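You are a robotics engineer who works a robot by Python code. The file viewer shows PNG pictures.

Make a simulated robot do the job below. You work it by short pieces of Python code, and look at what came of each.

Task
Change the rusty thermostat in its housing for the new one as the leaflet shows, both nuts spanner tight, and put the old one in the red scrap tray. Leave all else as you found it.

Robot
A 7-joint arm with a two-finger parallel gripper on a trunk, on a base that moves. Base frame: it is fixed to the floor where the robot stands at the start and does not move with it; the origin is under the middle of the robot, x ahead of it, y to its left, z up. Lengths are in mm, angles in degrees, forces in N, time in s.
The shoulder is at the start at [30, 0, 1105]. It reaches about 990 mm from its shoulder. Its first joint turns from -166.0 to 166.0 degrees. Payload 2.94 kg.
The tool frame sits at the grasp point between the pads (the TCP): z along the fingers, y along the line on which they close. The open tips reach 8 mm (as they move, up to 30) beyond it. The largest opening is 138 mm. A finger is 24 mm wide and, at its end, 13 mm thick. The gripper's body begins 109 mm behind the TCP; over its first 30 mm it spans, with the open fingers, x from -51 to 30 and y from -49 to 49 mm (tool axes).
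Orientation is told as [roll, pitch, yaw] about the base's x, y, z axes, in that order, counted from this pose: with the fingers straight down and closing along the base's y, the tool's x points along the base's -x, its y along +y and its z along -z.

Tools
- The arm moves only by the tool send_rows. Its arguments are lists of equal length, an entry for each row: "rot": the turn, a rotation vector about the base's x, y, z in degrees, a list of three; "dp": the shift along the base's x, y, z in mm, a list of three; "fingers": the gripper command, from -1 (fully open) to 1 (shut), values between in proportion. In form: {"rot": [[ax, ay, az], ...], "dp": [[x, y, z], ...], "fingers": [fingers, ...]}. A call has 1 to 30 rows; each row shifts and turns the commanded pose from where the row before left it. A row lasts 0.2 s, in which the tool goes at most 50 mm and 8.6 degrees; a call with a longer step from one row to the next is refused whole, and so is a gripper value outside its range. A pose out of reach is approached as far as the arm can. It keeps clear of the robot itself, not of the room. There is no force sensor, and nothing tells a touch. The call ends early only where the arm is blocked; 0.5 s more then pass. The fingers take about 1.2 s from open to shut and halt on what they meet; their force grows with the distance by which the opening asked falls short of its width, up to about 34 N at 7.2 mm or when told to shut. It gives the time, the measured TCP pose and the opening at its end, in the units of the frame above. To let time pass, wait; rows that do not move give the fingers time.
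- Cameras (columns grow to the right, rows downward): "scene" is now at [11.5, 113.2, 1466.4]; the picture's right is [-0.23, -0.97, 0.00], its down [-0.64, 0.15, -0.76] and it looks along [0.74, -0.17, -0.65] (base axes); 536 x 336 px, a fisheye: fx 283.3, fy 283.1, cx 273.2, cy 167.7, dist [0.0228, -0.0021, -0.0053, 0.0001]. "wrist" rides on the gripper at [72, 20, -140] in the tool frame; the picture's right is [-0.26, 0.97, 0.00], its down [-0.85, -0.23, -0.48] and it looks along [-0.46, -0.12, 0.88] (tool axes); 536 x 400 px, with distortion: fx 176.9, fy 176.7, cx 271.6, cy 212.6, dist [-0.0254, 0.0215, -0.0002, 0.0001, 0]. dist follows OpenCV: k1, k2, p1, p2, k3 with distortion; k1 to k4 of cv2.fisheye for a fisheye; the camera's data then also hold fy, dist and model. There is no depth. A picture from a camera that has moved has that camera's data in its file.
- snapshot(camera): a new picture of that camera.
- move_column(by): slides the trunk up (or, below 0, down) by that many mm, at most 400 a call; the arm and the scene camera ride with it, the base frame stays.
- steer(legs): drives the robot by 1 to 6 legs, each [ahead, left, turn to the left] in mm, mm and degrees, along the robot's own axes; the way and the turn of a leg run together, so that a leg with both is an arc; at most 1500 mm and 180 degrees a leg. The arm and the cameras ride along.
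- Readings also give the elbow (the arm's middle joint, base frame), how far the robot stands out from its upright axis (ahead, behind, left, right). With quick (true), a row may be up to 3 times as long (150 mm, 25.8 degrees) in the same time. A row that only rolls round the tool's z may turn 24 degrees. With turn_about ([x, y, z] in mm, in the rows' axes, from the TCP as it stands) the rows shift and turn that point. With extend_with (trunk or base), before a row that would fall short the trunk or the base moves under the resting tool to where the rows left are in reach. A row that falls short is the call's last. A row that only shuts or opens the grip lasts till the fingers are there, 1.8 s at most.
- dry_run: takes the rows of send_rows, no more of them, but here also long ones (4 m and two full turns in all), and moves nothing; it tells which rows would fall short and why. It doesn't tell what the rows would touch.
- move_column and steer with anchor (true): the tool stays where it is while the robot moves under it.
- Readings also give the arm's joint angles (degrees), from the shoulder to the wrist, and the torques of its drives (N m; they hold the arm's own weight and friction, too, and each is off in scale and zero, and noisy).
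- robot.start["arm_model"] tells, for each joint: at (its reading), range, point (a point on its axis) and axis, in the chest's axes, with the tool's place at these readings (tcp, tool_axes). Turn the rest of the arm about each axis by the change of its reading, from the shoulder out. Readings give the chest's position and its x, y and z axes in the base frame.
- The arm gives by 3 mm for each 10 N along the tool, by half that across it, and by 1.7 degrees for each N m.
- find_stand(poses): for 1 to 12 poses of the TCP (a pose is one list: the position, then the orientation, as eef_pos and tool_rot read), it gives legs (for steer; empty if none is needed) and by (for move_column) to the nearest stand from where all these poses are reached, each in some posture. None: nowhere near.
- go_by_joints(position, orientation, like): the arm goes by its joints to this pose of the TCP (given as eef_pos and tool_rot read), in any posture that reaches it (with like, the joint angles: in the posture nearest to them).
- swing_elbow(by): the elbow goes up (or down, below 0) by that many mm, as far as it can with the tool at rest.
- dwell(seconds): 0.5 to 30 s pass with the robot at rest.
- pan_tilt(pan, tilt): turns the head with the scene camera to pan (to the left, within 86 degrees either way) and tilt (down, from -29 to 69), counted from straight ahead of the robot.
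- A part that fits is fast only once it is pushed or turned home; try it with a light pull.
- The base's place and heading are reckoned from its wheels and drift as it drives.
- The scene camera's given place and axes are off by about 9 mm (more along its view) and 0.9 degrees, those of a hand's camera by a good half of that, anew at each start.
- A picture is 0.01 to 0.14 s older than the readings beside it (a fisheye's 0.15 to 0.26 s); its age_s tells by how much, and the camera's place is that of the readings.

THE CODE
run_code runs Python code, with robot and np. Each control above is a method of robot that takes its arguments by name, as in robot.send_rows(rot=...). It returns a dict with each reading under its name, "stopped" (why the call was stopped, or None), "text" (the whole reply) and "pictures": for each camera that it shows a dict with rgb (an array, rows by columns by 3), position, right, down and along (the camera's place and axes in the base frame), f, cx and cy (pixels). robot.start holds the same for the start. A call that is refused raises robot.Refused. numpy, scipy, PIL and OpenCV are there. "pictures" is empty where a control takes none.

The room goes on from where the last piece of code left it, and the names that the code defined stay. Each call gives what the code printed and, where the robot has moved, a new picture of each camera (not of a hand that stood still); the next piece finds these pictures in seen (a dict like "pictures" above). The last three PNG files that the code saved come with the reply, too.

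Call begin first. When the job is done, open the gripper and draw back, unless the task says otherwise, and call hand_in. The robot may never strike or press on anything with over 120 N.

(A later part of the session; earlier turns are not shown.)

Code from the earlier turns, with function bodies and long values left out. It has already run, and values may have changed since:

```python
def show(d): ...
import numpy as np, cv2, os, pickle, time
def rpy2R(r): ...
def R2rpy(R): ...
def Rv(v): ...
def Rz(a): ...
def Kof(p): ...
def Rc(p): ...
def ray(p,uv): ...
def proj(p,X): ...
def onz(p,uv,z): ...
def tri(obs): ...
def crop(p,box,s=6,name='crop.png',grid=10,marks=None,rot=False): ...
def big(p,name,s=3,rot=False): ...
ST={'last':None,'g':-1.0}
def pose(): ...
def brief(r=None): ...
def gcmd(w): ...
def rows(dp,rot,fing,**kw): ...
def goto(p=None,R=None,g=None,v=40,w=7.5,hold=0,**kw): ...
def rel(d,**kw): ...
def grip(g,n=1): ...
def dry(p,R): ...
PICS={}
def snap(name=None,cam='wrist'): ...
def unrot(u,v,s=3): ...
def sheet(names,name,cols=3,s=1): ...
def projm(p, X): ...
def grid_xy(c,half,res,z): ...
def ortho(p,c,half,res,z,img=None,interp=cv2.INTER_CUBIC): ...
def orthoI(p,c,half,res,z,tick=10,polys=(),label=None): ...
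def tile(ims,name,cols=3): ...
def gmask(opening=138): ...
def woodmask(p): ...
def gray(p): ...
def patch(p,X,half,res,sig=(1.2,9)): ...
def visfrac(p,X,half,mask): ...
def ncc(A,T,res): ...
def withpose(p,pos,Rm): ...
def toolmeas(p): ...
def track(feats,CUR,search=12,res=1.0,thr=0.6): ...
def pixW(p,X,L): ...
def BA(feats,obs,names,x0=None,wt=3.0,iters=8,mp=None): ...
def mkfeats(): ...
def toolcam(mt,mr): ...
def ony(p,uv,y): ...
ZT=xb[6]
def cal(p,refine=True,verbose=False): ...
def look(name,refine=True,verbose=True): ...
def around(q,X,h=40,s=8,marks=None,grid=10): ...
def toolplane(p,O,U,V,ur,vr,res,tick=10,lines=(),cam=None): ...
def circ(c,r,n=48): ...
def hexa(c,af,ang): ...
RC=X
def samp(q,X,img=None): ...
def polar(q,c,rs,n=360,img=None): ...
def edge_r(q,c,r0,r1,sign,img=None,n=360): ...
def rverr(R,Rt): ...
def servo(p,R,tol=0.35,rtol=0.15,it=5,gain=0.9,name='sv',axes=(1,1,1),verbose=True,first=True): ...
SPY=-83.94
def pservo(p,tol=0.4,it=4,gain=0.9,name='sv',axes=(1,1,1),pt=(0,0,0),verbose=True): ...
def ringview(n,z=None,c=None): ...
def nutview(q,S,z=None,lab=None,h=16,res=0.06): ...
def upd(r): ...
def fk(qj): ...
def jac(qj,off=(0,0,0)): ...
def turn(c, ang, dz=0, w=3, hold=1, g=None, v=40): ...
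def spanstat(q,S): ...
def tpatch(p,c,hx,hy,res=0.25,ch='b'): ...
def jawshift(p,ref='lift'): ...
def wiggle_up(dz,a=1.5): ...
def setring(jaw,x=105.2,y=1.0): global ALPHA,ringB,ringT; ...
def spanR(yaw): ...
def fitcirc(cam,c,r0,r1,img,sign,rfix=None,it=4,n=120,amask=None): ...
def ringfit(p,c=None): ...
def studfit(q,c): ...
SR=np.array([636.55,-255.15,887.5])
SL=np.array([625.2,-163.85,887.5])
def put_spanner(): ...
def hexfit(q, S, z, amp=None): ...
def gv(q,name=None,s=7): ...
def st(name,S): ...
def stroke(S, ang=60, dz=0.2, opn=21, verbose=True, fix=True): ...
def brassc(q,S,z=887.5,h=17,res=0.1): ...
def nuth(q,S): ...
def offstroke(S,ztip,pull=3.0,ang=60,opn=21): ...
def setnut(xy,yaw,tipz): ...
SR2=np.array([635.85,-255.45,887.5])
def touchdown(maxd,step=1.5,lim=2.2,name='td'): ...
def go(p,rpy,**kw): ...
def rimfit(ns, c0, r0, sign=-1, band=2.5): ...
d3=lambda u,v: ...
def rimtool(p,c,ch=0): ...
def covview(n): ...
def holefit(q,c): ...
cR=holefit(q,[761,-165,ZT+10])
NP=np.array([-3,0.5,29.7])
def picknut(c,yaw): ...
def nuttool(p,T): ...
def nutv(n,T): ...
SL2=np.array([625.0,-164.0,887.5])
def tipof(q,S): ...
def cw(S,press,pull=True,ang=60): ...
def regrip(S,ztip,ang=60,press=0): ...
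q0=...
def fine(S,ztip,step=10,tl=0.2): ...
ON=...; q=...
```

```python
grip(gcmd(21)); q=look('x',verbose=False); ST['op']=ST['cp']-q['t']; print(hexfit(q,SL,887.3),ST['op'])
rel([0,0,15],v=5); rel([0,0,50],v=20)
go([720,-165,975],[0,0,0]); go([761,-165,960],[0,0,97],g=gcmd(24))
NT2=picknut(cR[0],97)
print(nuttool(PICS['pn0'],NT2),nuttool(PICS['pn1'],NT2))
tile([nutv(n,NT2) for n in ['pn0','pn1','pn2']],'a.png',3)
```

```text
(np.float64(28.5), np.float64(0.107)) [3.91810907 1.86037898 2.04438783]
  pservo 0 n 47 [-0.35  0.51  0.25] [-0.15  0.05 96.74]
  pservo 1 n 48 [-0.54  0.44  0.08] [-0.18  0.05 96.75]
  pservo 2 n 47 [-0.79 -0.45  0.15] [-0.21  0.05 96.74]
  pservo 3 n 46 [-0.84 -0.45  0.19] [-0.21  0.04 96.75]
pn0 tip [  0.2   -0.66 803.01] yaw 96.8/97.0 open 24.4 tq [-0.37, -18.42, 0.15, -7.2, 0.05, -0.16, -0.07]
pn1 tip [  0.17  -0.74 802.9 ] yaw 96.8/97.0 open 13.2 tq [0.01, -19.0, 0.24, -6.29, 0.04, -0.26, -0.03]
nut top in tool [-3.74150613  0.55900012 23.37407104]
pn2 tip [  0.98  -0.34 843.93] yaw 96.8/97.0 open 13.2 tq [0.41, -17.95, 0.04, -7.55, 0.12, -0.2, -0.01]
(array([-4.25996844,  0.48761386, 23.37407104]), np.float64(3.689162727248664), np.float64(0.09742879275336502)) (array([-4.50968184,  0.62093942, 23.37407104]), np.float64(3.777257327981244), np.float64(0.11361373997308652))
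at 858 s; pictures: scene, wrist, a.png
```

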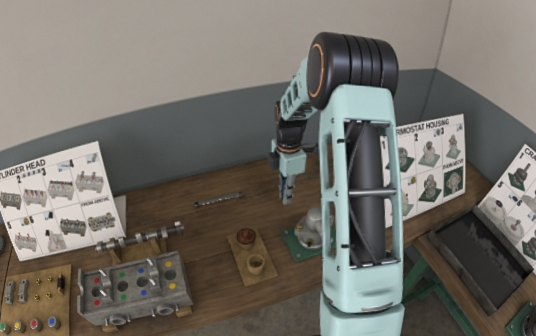

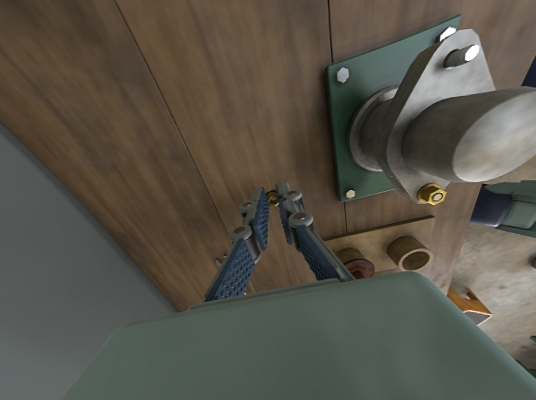

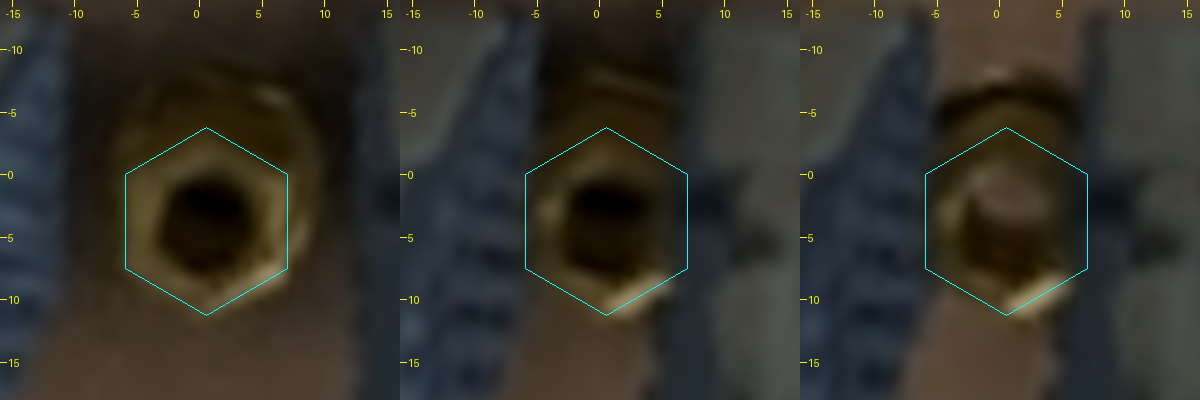

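```python
NB=np.array([-4.0,0.42,33.37]); NP=np.array([-3.6,0.45,29.7])
p=ST['cp'].copy(); p[2]=975; goto(p,v=25); R=rpy2R([0,0,127])
go(np.array([*SR2[:2],932])-R@NB,R,v=30); q=pservo([*SR2[:2],930],pt=NB,tol=1.0)
rel([0,0,-37],v=8,hold=1); q=pservo([*SR2[:2],892],pt=NB,tol=0.35,it=5,gain=0.7,axes=(1,1,0)); print(q['t']+q['R']@NB)
ims=[gv(q,s=5)]
q,ok=touchdown(15,step=1.5,lim=2.3); print(ok,q['t']+q['R']@NB); ims.append(gv(q,s=5)); tile(ims,'a.png',2)
```

```text
pservo 0 n 108 [-0.42 -1.59 -3.79] [ -0.36  -0.01 126.89]
  pservo 1 n 107 [-0.33 -0.07  0.69] [ -0.33   0.02 126.82]
  pservo 0 n 98 [1.2  1.05 0.  ] [ -0.27  -0.05 126.83]
  pservo 1 n 100 [-0.01  0.6  -0.  ] [ -0.32   0.01 126.8 ]
  pservo 2 n 99 [ 0.16  0.5  -0.  ] [ -0.33  -0.   126.81]
  pservo 3 n 98 [ 0.13  0.48 -0.  ] [ -0.32   0.01 126.8 ]
  pservo 4 n 100 [-0.34  0.09  0.  ] [ -0.34   0.02 126.81]
[ 636.19295608 -255.53866894  891.66163879]
  z 923.96 lag 0.38 [ 639.07 -257.46] [0.13, -14.04, -0.31, -6.67, 0.11, -0.22, -0.09]
  z 922.59 lag 0.51 [ 639.03 -257.52] [0.04, -13.8, -0.34, -6.94, -0.01, -0.34, 0.08]
  z 920.38 lag -0.20 [ 639.01 -257.55] [-0.11, -14.19, -0.1, -6.88, 0.02, -0.36, 0.02]
  z 919.32 lag 0.24 [ 638.73 -258.48] [-0.08, -14.02, -0.36, -6.42, -0.01, -0.38, 0.0]
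  z 917.06 lag -0.52 [ 638.78 -258.46] [-0.14, -14.24, -0.26, -6.48, 0.0, -0.36, -0.02]
  z 916.05 lag -0.03 [ 638.74 -258.46] [-0.27, -14.27, -0.02, -6.44, -0.05, -0.34, 0.05]
  z 915.23 lag 0.66 [ 638.46 -258.54] [-0.23, -13.09, -0.35, -6.49, 0.08, -0.23, 0.09]
  z 915.19 lag 2.11 [ 638.47 -258.52] [-0.08, -12.22, 0.08, -6.14, 0.11, -0.44, -0.07]
  z 915.19 lag 3.61 [ 638.45 -258.47] [-0.08, -11.28, 0.22, -5.53, 0.08, -0.49, -0.01]
True [ 635.8786385  -255.44119858  881.81538637]
at 869 s; pictures: scene, wrist, a.png
```

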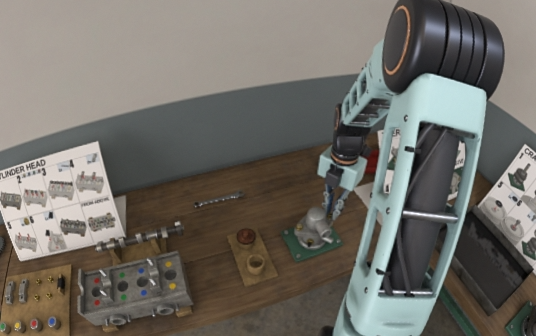

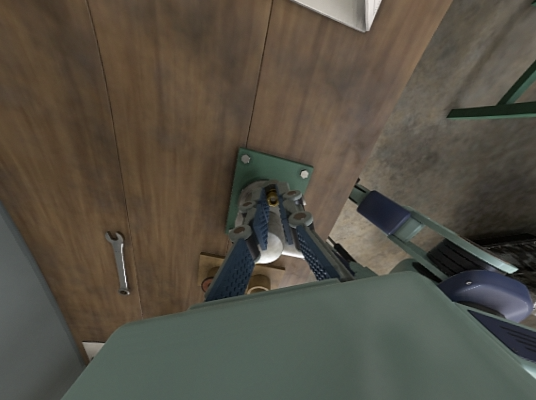

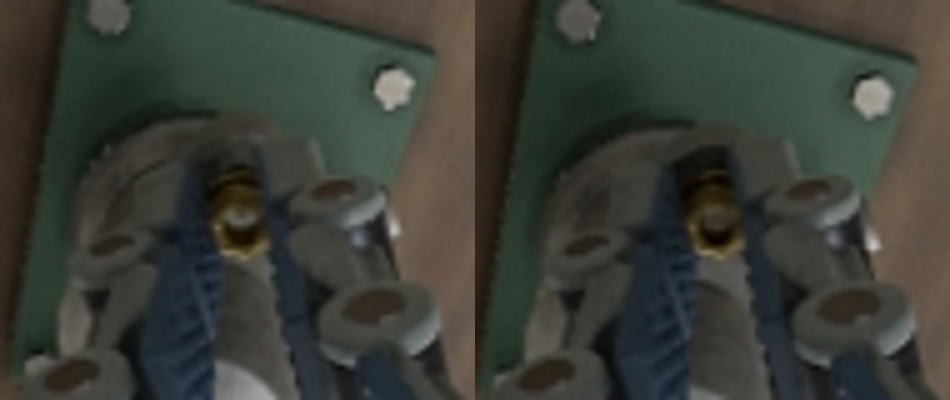

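```python
rel([0,0,0.8]); rise,q=cw(SR2,2.6); ON=1
if rise<1.0:
    for k in range(21):
        q0=regrip(SR2,885.7-0.208*ON); print(ON,nuth(q0,SR2),end=' ')
        rise,q=cw(SR2,0,pull=(k==0)); ON+=1
        lag=R2rpy(q['R'])[2]-R2rpy(ST['cR'])[2]
        if rise>1 or lag>0.7 or ST['last']['joint torques'][6]>0.25 or q['open']>14 or ST['last']['stopped']: print('check'); break
print(ON); gv(q,'a.png')
```

```text
open 13.2 13.2 tip [  0.2  -0.4 885.5] [  0.1   0.  885.3] lag 0.13 tq [-0.15, -11.72, -1.66, -5.45, 0.13, -0.74, 0.08] pull-rise 0.03
1 (np.float64(883.07), 243) open 13.1 13.1 tip [  0.   -0.1 885.7] [  0.3   0.3 885.5] lag -0.39 tq [-0.22, -14.34, -1.07, -7.44, 0.12, -0.5, 0.03] pull-rise 0.08
2 (np.float64(883.06), 248) open 12.9 12.9 tip [  0.3  -0.5 885.1] [  0.1  -0.1 885. ] lag -0.16 tq [-0.45, -16.13, -0.7, -8.25, 0.15, -0.64, 0.05]
3 (np.float64(882.11), 249) open 13.1 13.1 tip [ -0.4   0.5 885.5] [  0.6   1.  885.3] lag -0.29 tq [0.8, -14.62, -2.15, -7.52, -0.38, -0.47, 0.01]
4 (np.float64(881.27), 261) open 13.3 13.3 tip [ -0.1   0.  884.4] [  0.3   0.5 884.3] lag -0.23 tq [-0.76, -17.91, -0.6, -9.25, 0.31, -0.87, 0.04]
5 (np.float64(881.74), 253) open 13.1 13.1 tip [ -0.4   0.5 884.5] [  0.5   1.  884.2] lag -0.22 tq [1.22, -14.78, -2.54, -6.67, -0.61, -0.12, 0.01]
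6 (np.float64(881.9), 246) open 13.4 13.4 tip [ -0.    0.  884.7] [  0.3   0.5 884.5] lag -0.01 tq [-0.31, -14.04, -1.01, -5.5, 0.01, 0.19, 0.02]
7 (np.float64(882.4), 233) open 13.2 13.2 tip [  0.1  -0.3 883.5] [  0.2   0.1 883.4] lag -0.21 tq [1.35, -14.89, -2.36, -6.36, -0.42, -0.17, -0.02]
8 (np.float64(881.32), 254) open 13.4 13.4 tip [  0.3  -0.4 883.9] [  0.2   0.  883.8] lag -0.32 tq [0.48, -16.7, -1.3, -7.82, -0.05, -0.16, 0.01]
9 (np.float64(881.68), 241) open 13.2 13.2 tip [ -0.1   0.1 883.8] [  0.4   0.6 883.6] lag -0.15 tq [0.07, -13.52, -1.23, -6.03, -0.08, 0.38, 0.02]
10 (np.float64(881.4), 241) open 13.1 13.1 tip [ -0.4   0.5 883.8] [  0.6   1.  883.7] lag -0.34 tq [1.03, -15.42, -2.47, -7.12, -0.32, -0.09, 0.0]
11 (np.float64(881.11), 241) open 13.1 13.1 tip [  0.2  -0.3 883.4] [  0.2   0.1 883.3] lag -0.21 tq [0.01, -18.28, -1.25, -8.46, -0.09, -0.11, -0.02]
12 (np.float64(880.36), 244) open 13.5 13.5 tip [ -0.1   0.2 883.6] [  0.4   0.6 883.5] lag -0.12 tq [0.13, -17.55, -0.53, -8.36, 0.02, -0.59, 0.01]
13 (np.float64(881.49), 227) open 13.2 13.2 tip [ -0.2   0.2 882. ] [  0.4   0.6 882. ] lag -0.11 tq [0.24, -15.17, -1.36, -6.32, -0.05, 0.19, 0.11]
14 (np.float64(880.74), 240) open 13.1 13.1 tip [ -0.1   0.  882.8] [  0.3   0.5 882.7] lag -0.29 tq [0.46, -14.81, -1.5, -5.54, 0.02, 0.3, 0.02]
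15 (np.float64(880.08), 241) open 13.3 13.3 tip [ -0.   -0.  881.9] [  0.4   0.5 881.7] lag -0.31 tq [1.45, -15.1, -2.45, -6.23, -0.47, 0.22, 0.03]
16 (np.float64(879.68), 240) open 13.3 13.3 tip [  0.   -0.1 882.1] [  0.3   0.4 881.9] lag 0.09 tq [1.15, -15.49, -2.14, -6.58, -0.26, 0.07, 0.01]
17 (np.float64(878.88), 251) open 13.3 13.3 tip [  0.1  -0.2 882.5] [  0.2   0.2 882.4] lag 0.07 tq [-0.13, -14.7, -1.42, -6.52, 0.12, 0.42, -0.01]
18 (np.float64(878.72), 255) open 12.9 12.9 tip [ -0.1   0.1 881.1] [  0.4   0.6 880.9] lag -0.35 tq [-0.48, -17.3, -1.35, -7.65, -0.12, -0.26, 0.03]
19 (np.float64(878.65), 242) open 13.2 13.2 tip [  0.1  -0.3 881.1] [  0.2   0.1 880.9] lag -0.10 tq [1.36, -14.54, -2.3, -6.08, -0.32, 0.47, 0.01]
20 (np.float64(879.1), 238) open 13.1 13.1 tip [ -0.3   0.3 881.1] [  0.5   0.7 881. ] lag -0.04 tq [0.23, -15.77, -1.82, -6.57, -0.25, 0.08, -0.02]
21 (np.float64(878.77), 239) open 13.3 13.3 tip [ -0.7   0.8 881.2] [  0.7   1.4 881.1] lag -0.04 tq [1.73, -15.75, -2.29, -6.58, -0.47, -0.14, 0.01]
22
at 1008 s; pictures: scene, wrist, a.png
```

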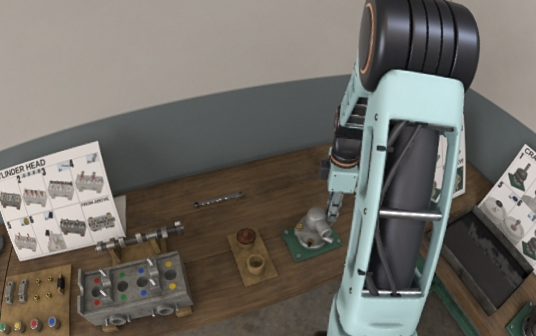

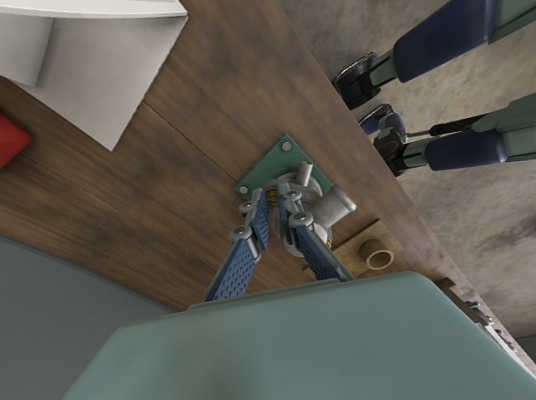

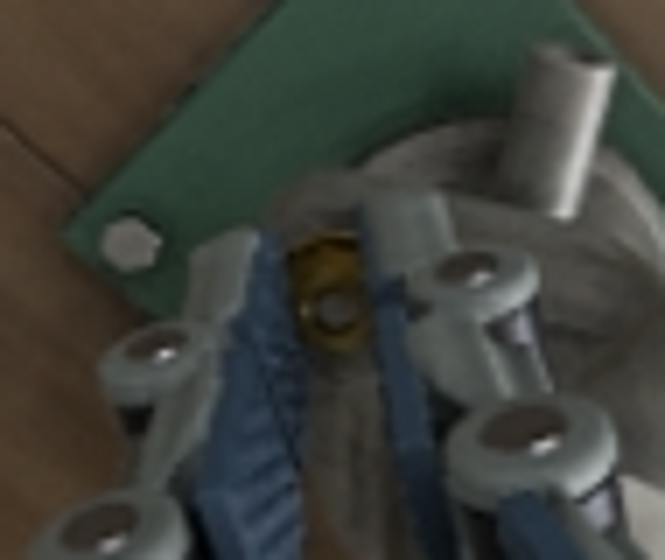

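```python
for k in range(4):
    print('stroke',ON+1); hit,q=fine(SR2,max(881.0,885.7-0.208*ON),tl=0.19)
    if hit: break
    ON+=1
grip(gcmd(21)); q=look('x',verbose=False); ST['op']=ST['cp']-q['t']; print(hexfit(q,SR2,887.3),ST['op'])
rel([0,0,15],v=5); rel([0,0,50],v=20)
go([700,-230,975],[0,0,0],g=-1)
go([722,-272,870],[0,0,0],v=25); qR=look('nR'); go([712,-181,870],[0,0,0],v=25); qL=look('nL')
aL=hexfit(qL,SL,887.3);aR=hexfit(qR,SR,887.3);print(aL,aR)
tile([orthoI(qL,SL,16,0.06,887.5,tick=5,polys=[hexa(SL,13,aL[0])]),orthoI(qR,SR,16,0.06,887.5,tick=5,polys=[hexa(SR,13,aR[0])])],'a.png',2)
```

```text
stroke 23
h (np.float64(878.73), 238)
   yaw 117.0 lag 0.01 t7 0.03 open 13.0 [ -0.09   0.2  881.61]
   yaw 106.7 lag -0.34 t7 0.03 open 13.0 [ -0.05   0.41 881.41]
   yaw 96.6 lag -0.36 t7 0.02 open 13.0 [  0.08   0.49 881.54]
   yaw 86.8 lag -0.23 t7 0.02 open 13.0 [  0.17   0.57 881.47]
   yaw 76.7 lag -0.34 t7 0.02 open 13.0 [  0.33   0.63 881.51]
   yaw 66.9 lag -0.14 t7 0.07 open 13.0 [  0.42   0.6  881.57]
stroke 24
h (np.float64(878.69), 235)
   yaw 117.0 lag 0.01 t7 0.00 open 13.4 [  0.09  -0.23 880.25]
   yaw 107.0 lag 0.04 t7 0.13 open 13.4 [  0.07  -0.17 880.18]
   yaw 97.1 lag 0.13 t7 0.16 open 13.4 [  0.09  -0.02 880.13]
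   yaw 87.2 lag 0.23 t7 0.22 open 13.4 [  0.12   0.04 880.2 ]
(np.float64(21.5), np.float64(0.086)) [ 0.03280898 -0.43901059 -1.94334932]
nR n 53 tcp [ 722.15 -272.9   870.81] rpy [-0.13 -0.01 -0.14] err [ 0.12 -0.46  2.76] [-0.13 -0.01 -0.14] open 137.7
nL n 46 tcp [ 712.39 -181.01  869.93] rpy [-0.26 -0.1  -0.17] err [0.36 0.43 1.87] [-0.26 -0.1  -0.17] open 137.7
(np.float64(27.3), np.float64(0.157)) (np.float64(27.1), np.float64(0.139))
at 1033 s; pictures: scene, wrist, a.png
```

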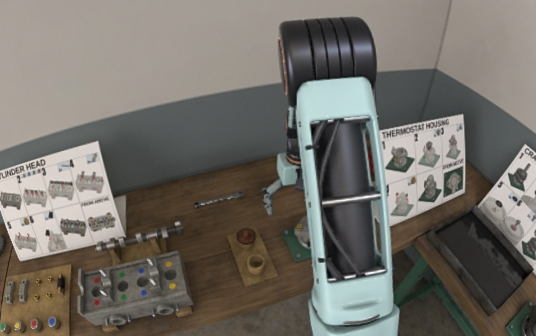

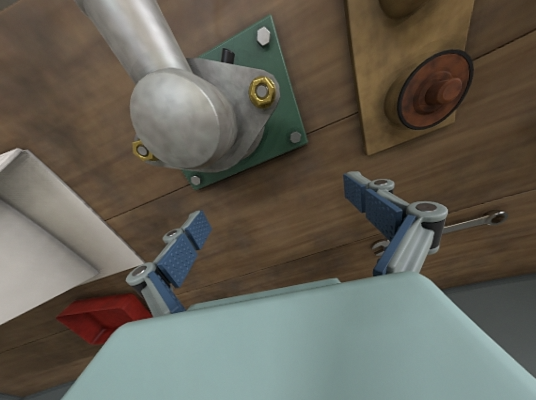

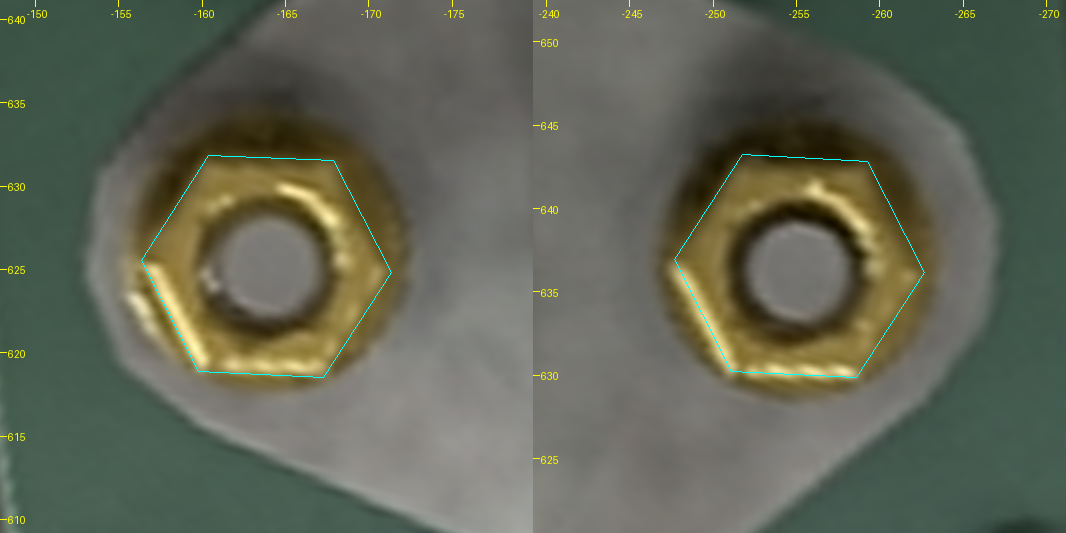

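```python
go([730,-170,950],[0,0,0],v=30); go([820,-40,930],[0,0,-60],g=gcmd(24)); go([853.6,-0.6,ZT+60],[0,0,SPY],v=25); rel([0,0,-20],v=10,hold=1)
q=look('sg0'); c=q['R'].T@(RC-q['t']); rf=ringfit(q,c); RC2=q['t']+q['R']@rf[0]; print(RC2,rf)
tile([orthoI(q,(850,30),(30,110),0.15,ZT+5.5,polys=[[(843.7,103.85),(843.7+130*0.1056,103.85-130*0.9944)]])],'a.png',1)
```

```text
sg0 n 16 tcp [853.05  -2.08 840.44] rpy [ -0.26   0.21 -84.  ] err [-0.58 -1.04  3.15] [ 0.19  0.28 -0.06] open 24.1
[842.82027937 103.92372491 808.25491034] (array([106.369722  ,   1.05574343,  32.57754923]), np.float64(7.227444140661343), np.float64(0.08120663539288309))
at 1039 s; pictures: scene, wrist, a.png
```

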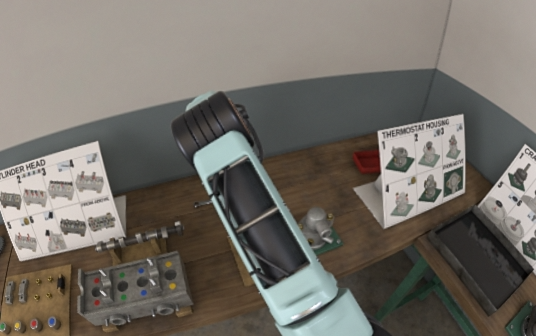

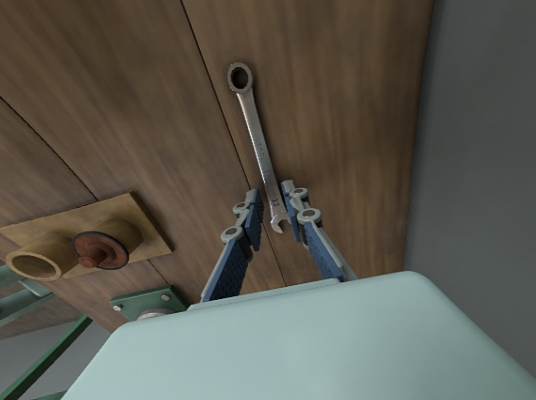

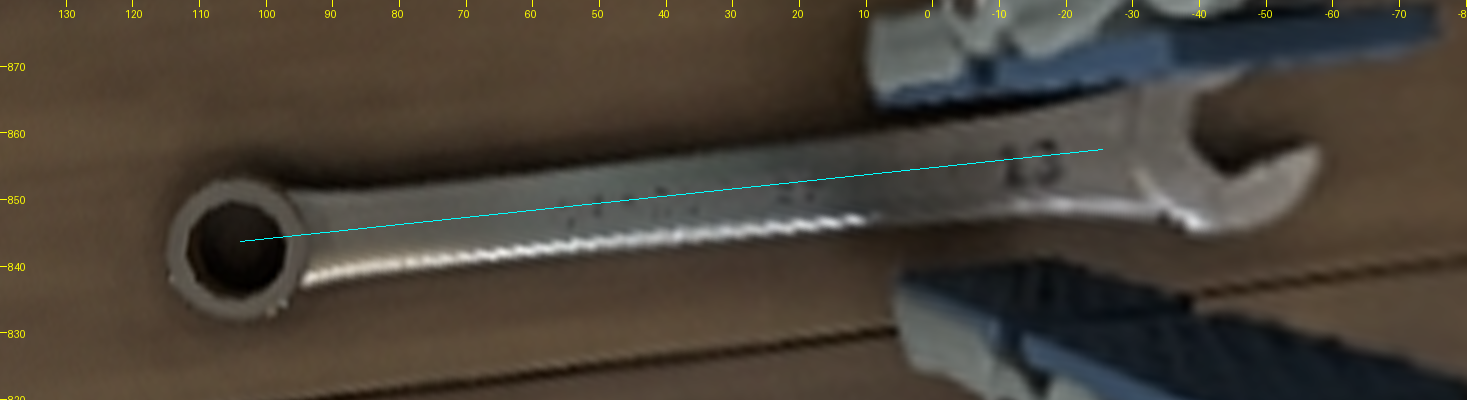

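```python
q=pservo([853.5,-1.1,ZT+38],tol=0.6,it=3,gain=0.8)
rel([0,0,-8.3],v=4,hold=1); look('pre2'); grip(1); qg=look('grasp2'); 
SPG=dict(t=qg['t'].copy(),R=qg['R'].copy())
c=qg['R'].T@(RC2-qg['t']); rel([0,0,30],v=8,hold=2); q=look('lift2')
rf=ringfit(PICS['grasp2'],c); print(c,rf,jawshift(q))
ringT=rf[0].copy(); ringB=ringT+[0,0,9]
go([850,-20,965],[0,0,SPY]); go([780,-110,965],[0,0,27.3])
R=rpy2R([0,0,27.3]); go(SL+[0,0,22]-R@ringB,R,v=25)
q=pservo(SL+[0,0,18],pt=ringB,tol=1.0)
rel([0,0,-15],v=6,hold=1); q=look('x',verbose=False); rf=ringfit(q); print(rf); ringT=rf[0].copy(); ringB=ringT+[0,0,9]
q=pservo(SL+[0,0,3],pt=ringB,tol=0.3,it=5,gain=0.7,axes=(1,1,0)); print(q['t']+q['R']@ringB-SL)
tile([nutview(q,SL),ringview('sv')],'a.png',2); brief()
```

```text
pservo 0 n 16 [ 0.43  1.   -3.26] [ -0.25   0.22 -84.  ]
  pservo 1 n 16 [ 0.03 -0.2  -1.32] [ -0.23   0.22 -84.01]
  pservo 2 n 14 [ 0.17 -0.24  0.06] [ -0.21   0.22 -84.02]
pre2 n 15 tcp [854.11  -0.46 829.84] rpy [ -0.13   0.14 -84.04] err [ 0.11 -0.06  4.53] [ 0.13  0.15 -0.1 ] open 24.1
grasp2 n 15 tcp [854.13  -0.26 829.04] rpy [  0.01   0.14 -84.  ] err [0.13 0.14 3.73] [ 0.14  0.   -0.06] open 15.1
lift2 n 22 tcp [853.89   0.14 858.7 ] rpy [ -0.14   0.13 -83.97] err [-0.1   0.54  3.38] [ 0.12  0.15 -0.03] open 15.1
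[104.74297083  -0.35368846  21.04235284] (array([104.8988243 ,  -0.23354944,  21.04235284]), np.float64(7.248685919707536), np.float64(0.0977980416675179)) (array([-0.91,  0.11]), 0.99)
  pservo 0 n 88 [ 1.35 -1.26 -3.69] [-0.17 -0.25 27.1 ]
  pservo 1 n 86 [-0.22  0.09 -0.46] [-0.18 -0.24 27.1 ]
(array([104.87048916,  -0.20841199,  21.04235284]), np.float64(7.293000325548174), np.float64(0.08268307334405577))
  pservo 0 n 86 [-1.07  0.03  0.  ] [-0.17 -0.2  27.11]
  pservo 1 n 87 [-0.12 -0.08  0.  ] [-0.19 -0.25 27.09]
[0.12448321 0.07673667 2.33372115]
t 1050.9 pos [718.5, -115.5, 921.1] rot [-0.1, -0.2, 27.2] open 15.1 q [-2.7, 29.7, -7.5, 102.7, 4.9, 47.7, -34.3] tq [-0.23, -17.24, -0.93, -7.1, 0.1, -0.35, -0.04] chest 1105.5
at 1051 s; pictures: scene, wrist, a.png
```

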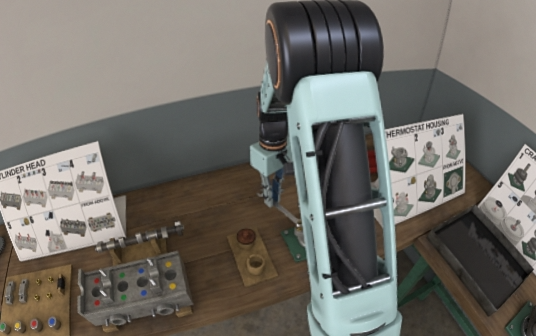

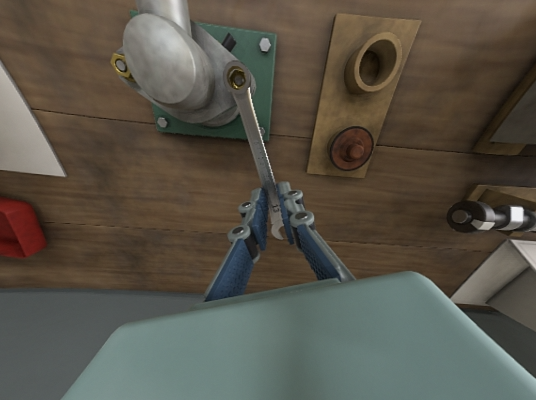

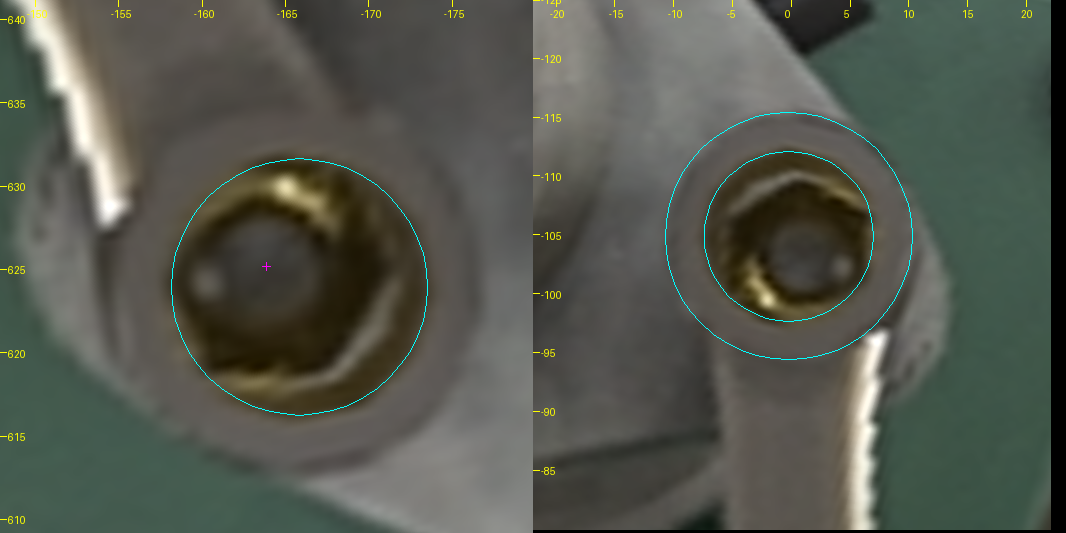

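```python
def ringdown(S,steps=(-2,-1.5,-1.5,-2,-2.3),ref='lift2'):
    ims=[];ims2=[]; j0=jawshift(look('x',verbose=False),ref)[0][0]
    for k,dz in enumerate(steps):
        rel([0,0,dz],hold=1); q=look('d%d'%k,verbose=False); rb=q['t']+q['R']@ringB; js=jawshift(q,ref)
        print(k,(rb-S).round(2),js,ringfit(q)[0].round(2),ST['last']['joint torques'],q['open'])
        ims.append(nutview(q,S,res=0.1)); ims2.append(ringview('d%d'%k).resize((320,328)))
        if js[0][0]>j0+0.5: break
    tile(ims+ims2,'a.png',len(ims)); return q
q=ringdown(SL)
```

```text
0 [0.25 0.21 0.57] (array([-0.42,  0.34]), 0.97) [104.98  -0.27  21.04] [0.34, -16.13, -1.41, -7.19, 0.08, -0.35, -0.01] 15.1
1 [ 0.54 -0.45 -0.59] (array([-0.31,  0.32]), 0.97) [105.02  -0.05  21.04] [-0.36, -17.3, -1.19, -6.9, -0.04, -0.23, -0.05] 15.1
2 [ 0.32 -0.34 -1.9 ] (array([-0.28,  0.32]), 0.97) [105.05  -0.07  21.04] [0.12, -17.17, -1.3, -7.27, 0.07, -0.56, -0.13] 15.1
3 [ 0.29 -0.34 -4.3 ] (array([-0.38,  0.34]), 0.97) [104.97   0.04  21.04] [-0.36, -16.19, -1.57, -7.81, -0.04, -0.38, -0.03] 15.1
4 [ 0.27 -0.45 -6.73] (array([-0.43,  0.33]), 0.97) [104.82   0.06  21.04] [0.12, -16.41, -1.47, -7.72, 0.03, -0.37, 0.01] 15.1
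at 1054 s; pictures: scene, wrist, a.png
```

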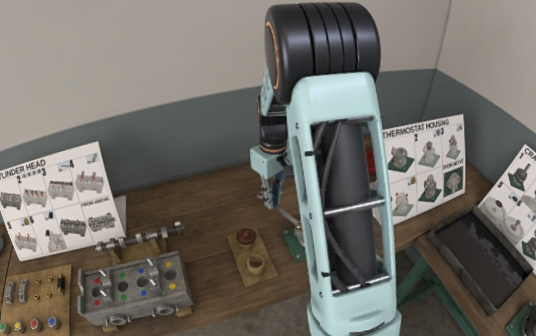

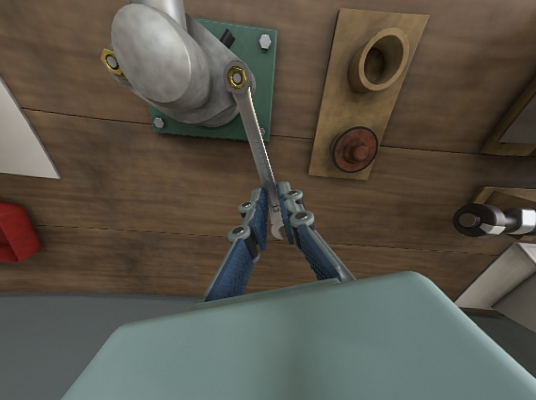

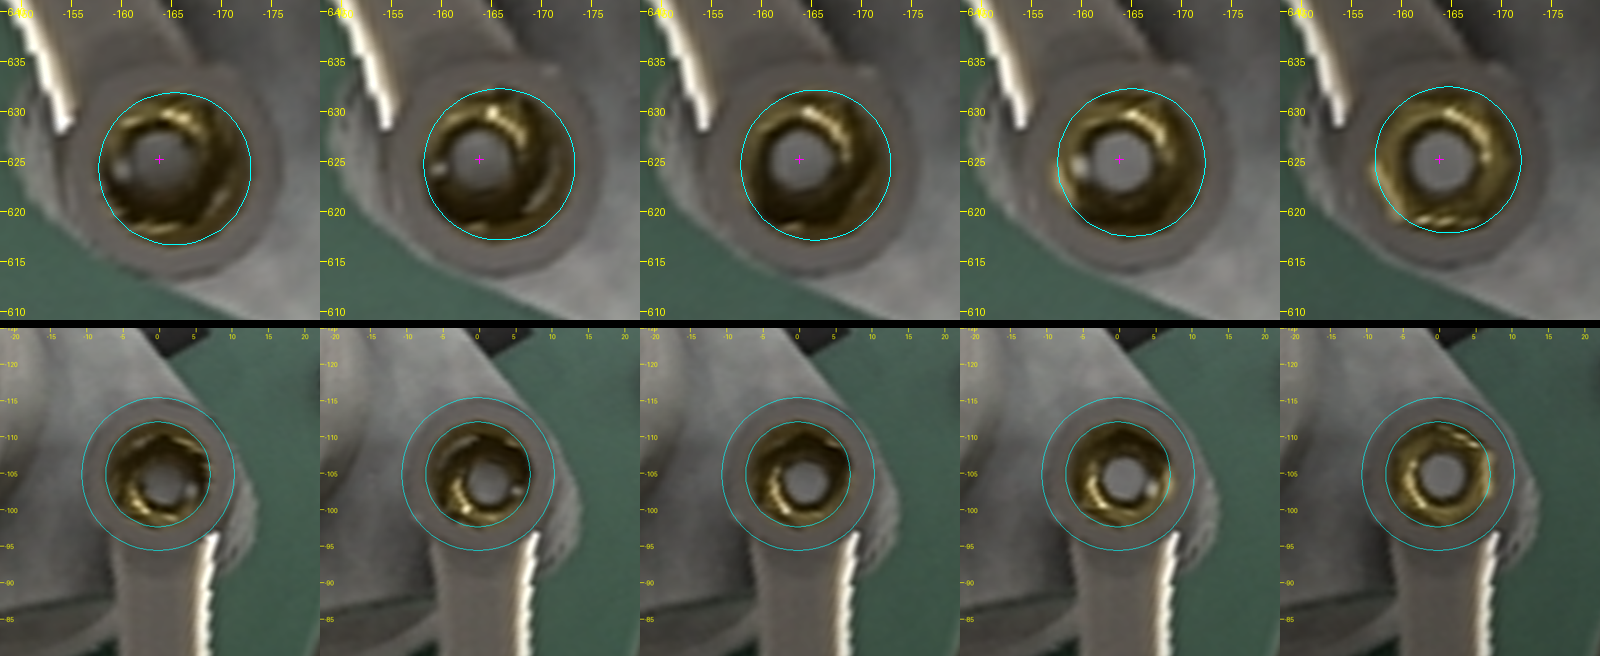

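```python
def spanstat(q,S):
    l=ST['last']; tq=np.array(l['joint torques']); J=jac(l['joint angles'])
    d=q['t']-S; d[2]=0; L=np.linalg.norm(d); tn=np.cross([0,0,1],d/L)
    Mz=-tq[6]; Ft=(tq[0]-J[0,5]*Mz)/(J[0,:3]@tn); T=Ft*L/1000+Mz; lag=(ST['cp']-ST['op']-q['t'])@tn
    print('cmd %.1f act %.2f pos-ang %.2f'%(R2rpy(ST['cR'])[2],R2rpy(q['R'])[2],np.degrees(np.arctan2(d[1],d[0]))),(q['t']+q['R']@ringB-S).round(2),'lag %.2f'%lag,'tq',tq,'Ft %.1f T %.2f'%(Ft,T),'open',q['open'],'hex',hexfit(q,S,887.3))
    return T,lag
q=look('x',verbose=False); ST['op']=ST['cp']-q['t']
PIV=ST['cp']+ST['cR']@ringB; ims=[]
for k,a in enumerate([3,3,3,3,3,3]+[1.5]*9):
    turn(PIV,-a,hold=2); q=look('e%d'%k,verbose=False); T,lag=spanstat(q,SL); ims.append(nutview(q,SL,res=0.1,lab='%.1f'%R2rpy(ST['cR'])[2]))
    if T<-1.1 or lag<-3.2: break
tile(ims,'a.png',5)
```

```text
cmd 24.3 act 24.02 pos-ang 24.01 [ 0.07 -0.31 -6.7 ] lag -0.15 tq [ -0.25 -16.5   -1.71  -6.71  -0.1   -0.24   0.05] Ft 0.7 T 0.02 open 15.1 hex (np.float64(28.0), np.float64(0.137))
cmd 21.3 act 21.14 pos-ang 21.09 [ 0.05 -0.37 -6.8 ] lag -0.29 tq [ -0.04 -16.13  -1.79  -6.98  -0.12  -0.22   0.16] Ft 0.4 T -0.11 open 15.1 hex (np.float64(24.9), np.float64(0.139))
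cmd 18.3 act 18.11 pos-ang 18.11 [ 0.02 -0.24 -6.65] lag -0.33 tq [  0.55 -16.93  -2.78  -6.76  -0.3   -0.34  -0.1 ] Ft -1.4 T -0.05 open 15.1 hex (np.float64(22.1), np.float64(0.148))
cmd 15.3 act 14.92 pos-ang 14.78 [ 0.02 -0.51 -6.7 ] lag 0.28 tq [  0.57 -16.37  -2.65  -7.62  -0.35  -0.47  -0.11] Ft -1.4 T -0.04 open 15.1 hex (np.float64(18.7), np.float64(0.143))
cmd 12.3 act 12.08 pos-ang 11.96 [-0.01 -0.44 -6.27] lag -0.03 tq [ -0.43 -17.52  -2.17  -7.84  -0.04  -0.77   0.06] Ft 1.0 T 0.05 open 15.1 hex (np.float64(16.4), np.float64(0.157))
cmd 9.3 act 9.08 pos-ang 8.95 [ 0.03 -0.41 -6.08] lag -0.01 tq [  0.52 -17.25  -2.25  -7.27  -0.25  -0.77   0.01] Ft -1.1 T -0.12 open 15.1 hex (np.float64(13.6), np.float64(0.163))
cmd 7.8 act 7.76 pos-ang 7.65 [ 0.03 -0.39 -6.11] lag -0.37 tq [ -0.11 -16.99  -1.71  -7.73   0.13  -0.48   0.1 ] Ft 0.4 T -0.05 open 15.1 hex (np.float64(12.7), np.float64(0.164))
cmd 6.3 act 6.25 pos-ang 6.17 [ 0.03 -0.31 -5.69] lag -0.39 tq [  0.04 -17.6   -2.26  -7.49  -0.33  -0.49   0.08] Ft 0.1 T -0.07 open 15.1 hex (np.float64(10.6), np.float64(0.154))
cmd 4.8 act 4.60 pos-ang 4.52 [ 0.03 -0.36 -5.51] lag -0.11 tq [  0.54 -17.29  -2.5   -8.13  -0.16  -0.53  -0.03] Ft -1.2 T -0.09 open 15.1 hex (np.float64(8.5), np.float64(0.149))
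cmd 3.3 act 3.14 pos-ang 3.09 [ 0.06 -0.27 -5.54] lag -0.23 tq [  1.03 -16.94  -2.85  -7.81  -0.16  -0.56   0.01] Ft -2.1 T -0.23 open 15.1 hex (np.float64(6.6), np.float64(0.142))
cmd 1.8 act 1.56 pos-ang 1.53 [ 0.07 -0.21 -5.56] lag -0.12 tq [  1.1  -17.06  -3.08  -6.89  -0.33  -0.3    0.  ] Ft -2.2 T -0.23 open 15.1 hex (np.float64(4.8), np.float64(0.141))
cmd 0.3 act 0.04 pos-ang 0.05 [ 0.05 -0.27 -5.55] lag -0.14 tq [  1.71 -16.22  -2.81  -7.18  -0.61  -0.06  -0.1 ] Ft -3.6 T -0.28 open 15.1 hex (np.float64(3.4), np.float64(0.144))
cmd -1.2 act -1.37 pos-ang -1.36 [ 0.07 -0.2  -5.98] lag -0.30 tq [  0.74 -15.21  -2.7   -6.36  -0.25   0.07   0.11] Ft -1.3 T -0.24 open 15.1 hex (np.float64(2.8), np.float64(0.163))
cmd -2.7 act -2.76 pos-ang -2.72 [ 0.04 -0.14 -6.18] lag -0.54 tq [  1.02 -15.83  -2.94  -6.14  -0.27   0.17   0.06] Ft -1.9 T -0.26 open 15.1 hex (np.float64(1.6), np.float64(0.163))
cmd -4.2 act -4.19 pos-ang -4.16 [ 0.04 -0.17 -6.52] lag -0.65 tq [  0.88 -14.74  -3.04  -5.95  -0.4    0.04   0.05] Ft -1.6 T -0.22 open 15.1 hex (np.float64(60.0), np.float64(0.166))
at 1064 s; pictures: scene, wrist, a.png
```

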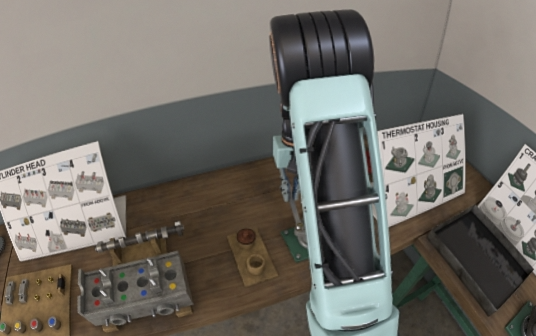

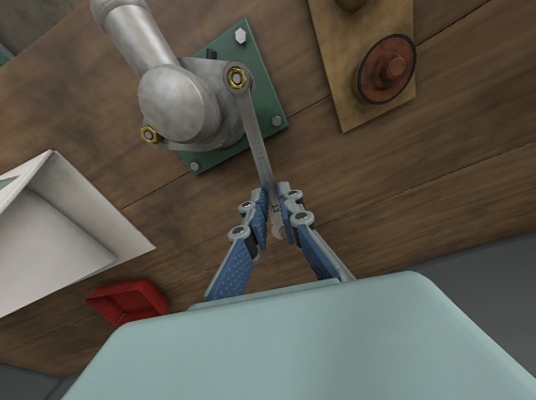

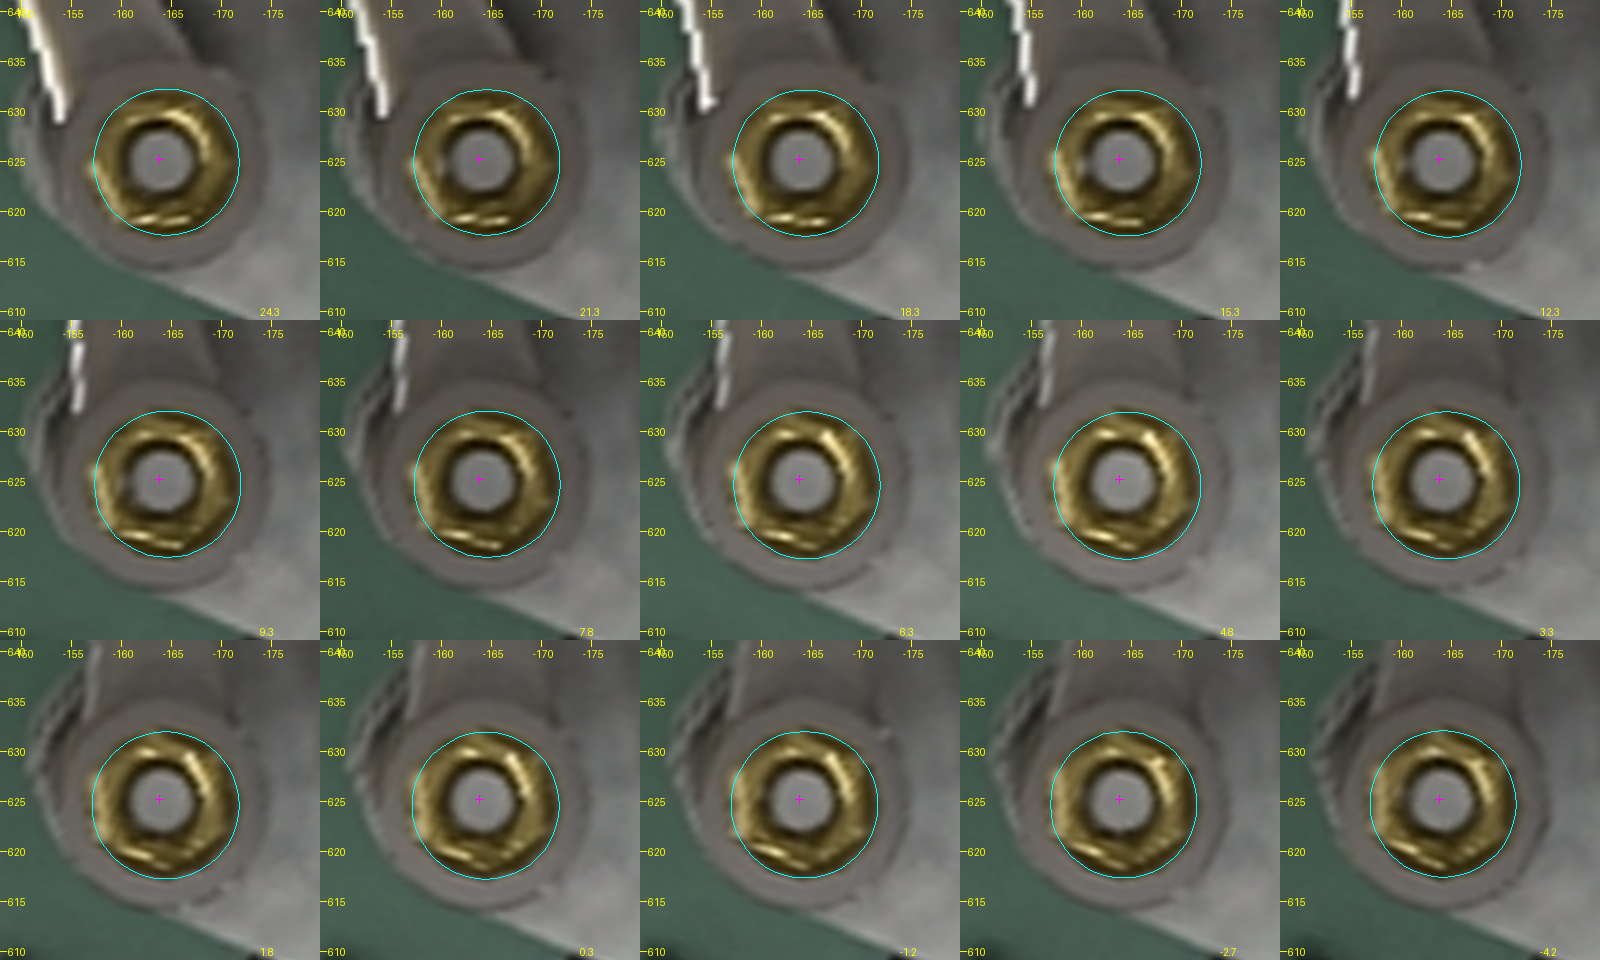

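```python
ims=[]
for k,a in enumerate([2]*13):
    turn(PIV,-a,hold=2); q=look('e%d'%k,verbose=False); T,lag=spanstat(q,SL); ims.append(nutview(q,SL,res=0.1,lab='%.1f'%R2rpy(ST['cR'])[2]))
    if T<-1.1 or lag<-3.2: break
tile(ims,'a.png',5)
```

```text
cmd -6.2 act -6.24 pos-ang -6.20 [ 0.07 -0.17 -6.55] lag -0.55 tq [  1.01 -16.18  -3.48  -7.22  -0.39  -0.31   0.01] Ft -2.0 T -0.22 open 15.1 hex (np.float64(57.9), np.float64(0.153))
cmd -8.2 act -8.27 pos-ang -8.25 [ 0.09 -0.2  -6.65] lag -0.45 tq [  1.08 -15.76  -2.76  -6.79  -0.4    0.15   0.08] Ft -2.0 T -0.29 open 15.1 hex (np.float64(55.4), np.float64(0.147))
cmd -10.2 act -10.02 pos-ang -9.93 [ 0.09 -0.11 -6.92] lag -1.02 tq [  0.77 -15.5   -2.89  -6.29  -0.22  -0.05   0.18] Ft -1.2 T -0.30 open 15.1 hex (np.float64(53.6), np.float64(0.131))
cmd -12.2 act -12.19 pos-ang -12.05 [ 0.14 -0.02 -7.07] lag -0.79 tq [  0.67 -16.12  -3.47  -6.16  -0.45  -0.13   0.11] Ft -1.1 T -0.23 open 15.1 hex (np.float64(51.9), np.float64(0.142))
cmd -14.2 act -14.22 pos-ang -14.06 [ 0.18  0.   -7.01] lag -0.74 tq [  0.73 -16.22  -2.96  -7.16  -0.4   -0.15   0.07] Ft -1.3 T -0.21 open 15.1 hex (np.float64(50.0), np.float64(0.141))
cmd -16.2 act -16.09 pos-ang -15.96 [ 0.21 -0.02 -6.7 ] lag -0.90 tq [  1.47 -16.25  -3.37  -6.57  -0.35   0.22   0.18] Ft -2.5 T -0.45 open 15.1 hex (np.float64(47.7), np.float64(0.127))
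cmd -18.2 act -18.13 pos-ang -17.88 [ 0.29  0.12 -6.65] lag -1.05 tq [  1.39 -16.06  -3.47  -6.94  -0.42  -0.32   0.15] Ft -2.4 T -0.41 open 15.1 hex (np.float64(45.9), np.float64(0.129))
cmd -20.2 act -20.04 pos-ang -19.78 [ 0.35  0.15 -6.72] lag -1.20 tq [  1.2  -16.44  -3.57  -6.97  -0.41  -0.62   0.11] Ft -2.2 T -0.34 open 15.1 hex (np.float64(44.2), np.float64(0.116))
cmd -22.2 act -22.22 pos-ang -21.96 [ 0.35  0.16 -6.76] lag -0.85 tq [  1.88 -17.28  -3.87  -6.65  -0.4   -0.62   0.14] Ft -3.5 T -0.50 open 15.1 hex (np.float64(42.2), np.float64(0.121))
cmd -24.2 act -24.13 pos-ang -23.95 [ 0.29 -0.01 -5.95] lag -0.84 tq [  2.03 -16.98  -4.67  -7.04  -0.53  -0.57   0.02] Ft -4.0 T -0.44 open 15.1 hex (np.float64(40.5), np.float64(0.126))
cmd -26.2 act -26.05 pos-ang -25.89 [ 0.28 -0.03 -5.98] lag -0.93 tq [  2.07 -16.57  -3.84  -6.88  -0.38  -0.23  -0.01] Ft -4.2 T -0.43 open 15.1 hex (np.float64(38.8), np.float64(0.132))
cmd -28.2 act -28.18 pos-ang -28.02 [ 0.31 -0.1  -6.08] lag -0.66 tq [  1.84 -16.52  -3.54  -6.11  -0.32  -0.23   0.07] Ft -3.6 T -0.45 open 15.1 hex (np.float64(36.3), np.float64(0.128))
cmd -30.2 act -30.17 pos-ang -30.06 [ 0.32 -0.14 -6.05] lag -0.58 tq [  1.86 -15.27  -4.48  -5.79  -0.67  -0.11   0.04] Ft -3.7 T -0.43 open 15.1 hex (np.float64(34.6), np.float64(0.134))
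at 1073 s; pictures: scene, wrist, a.png
```

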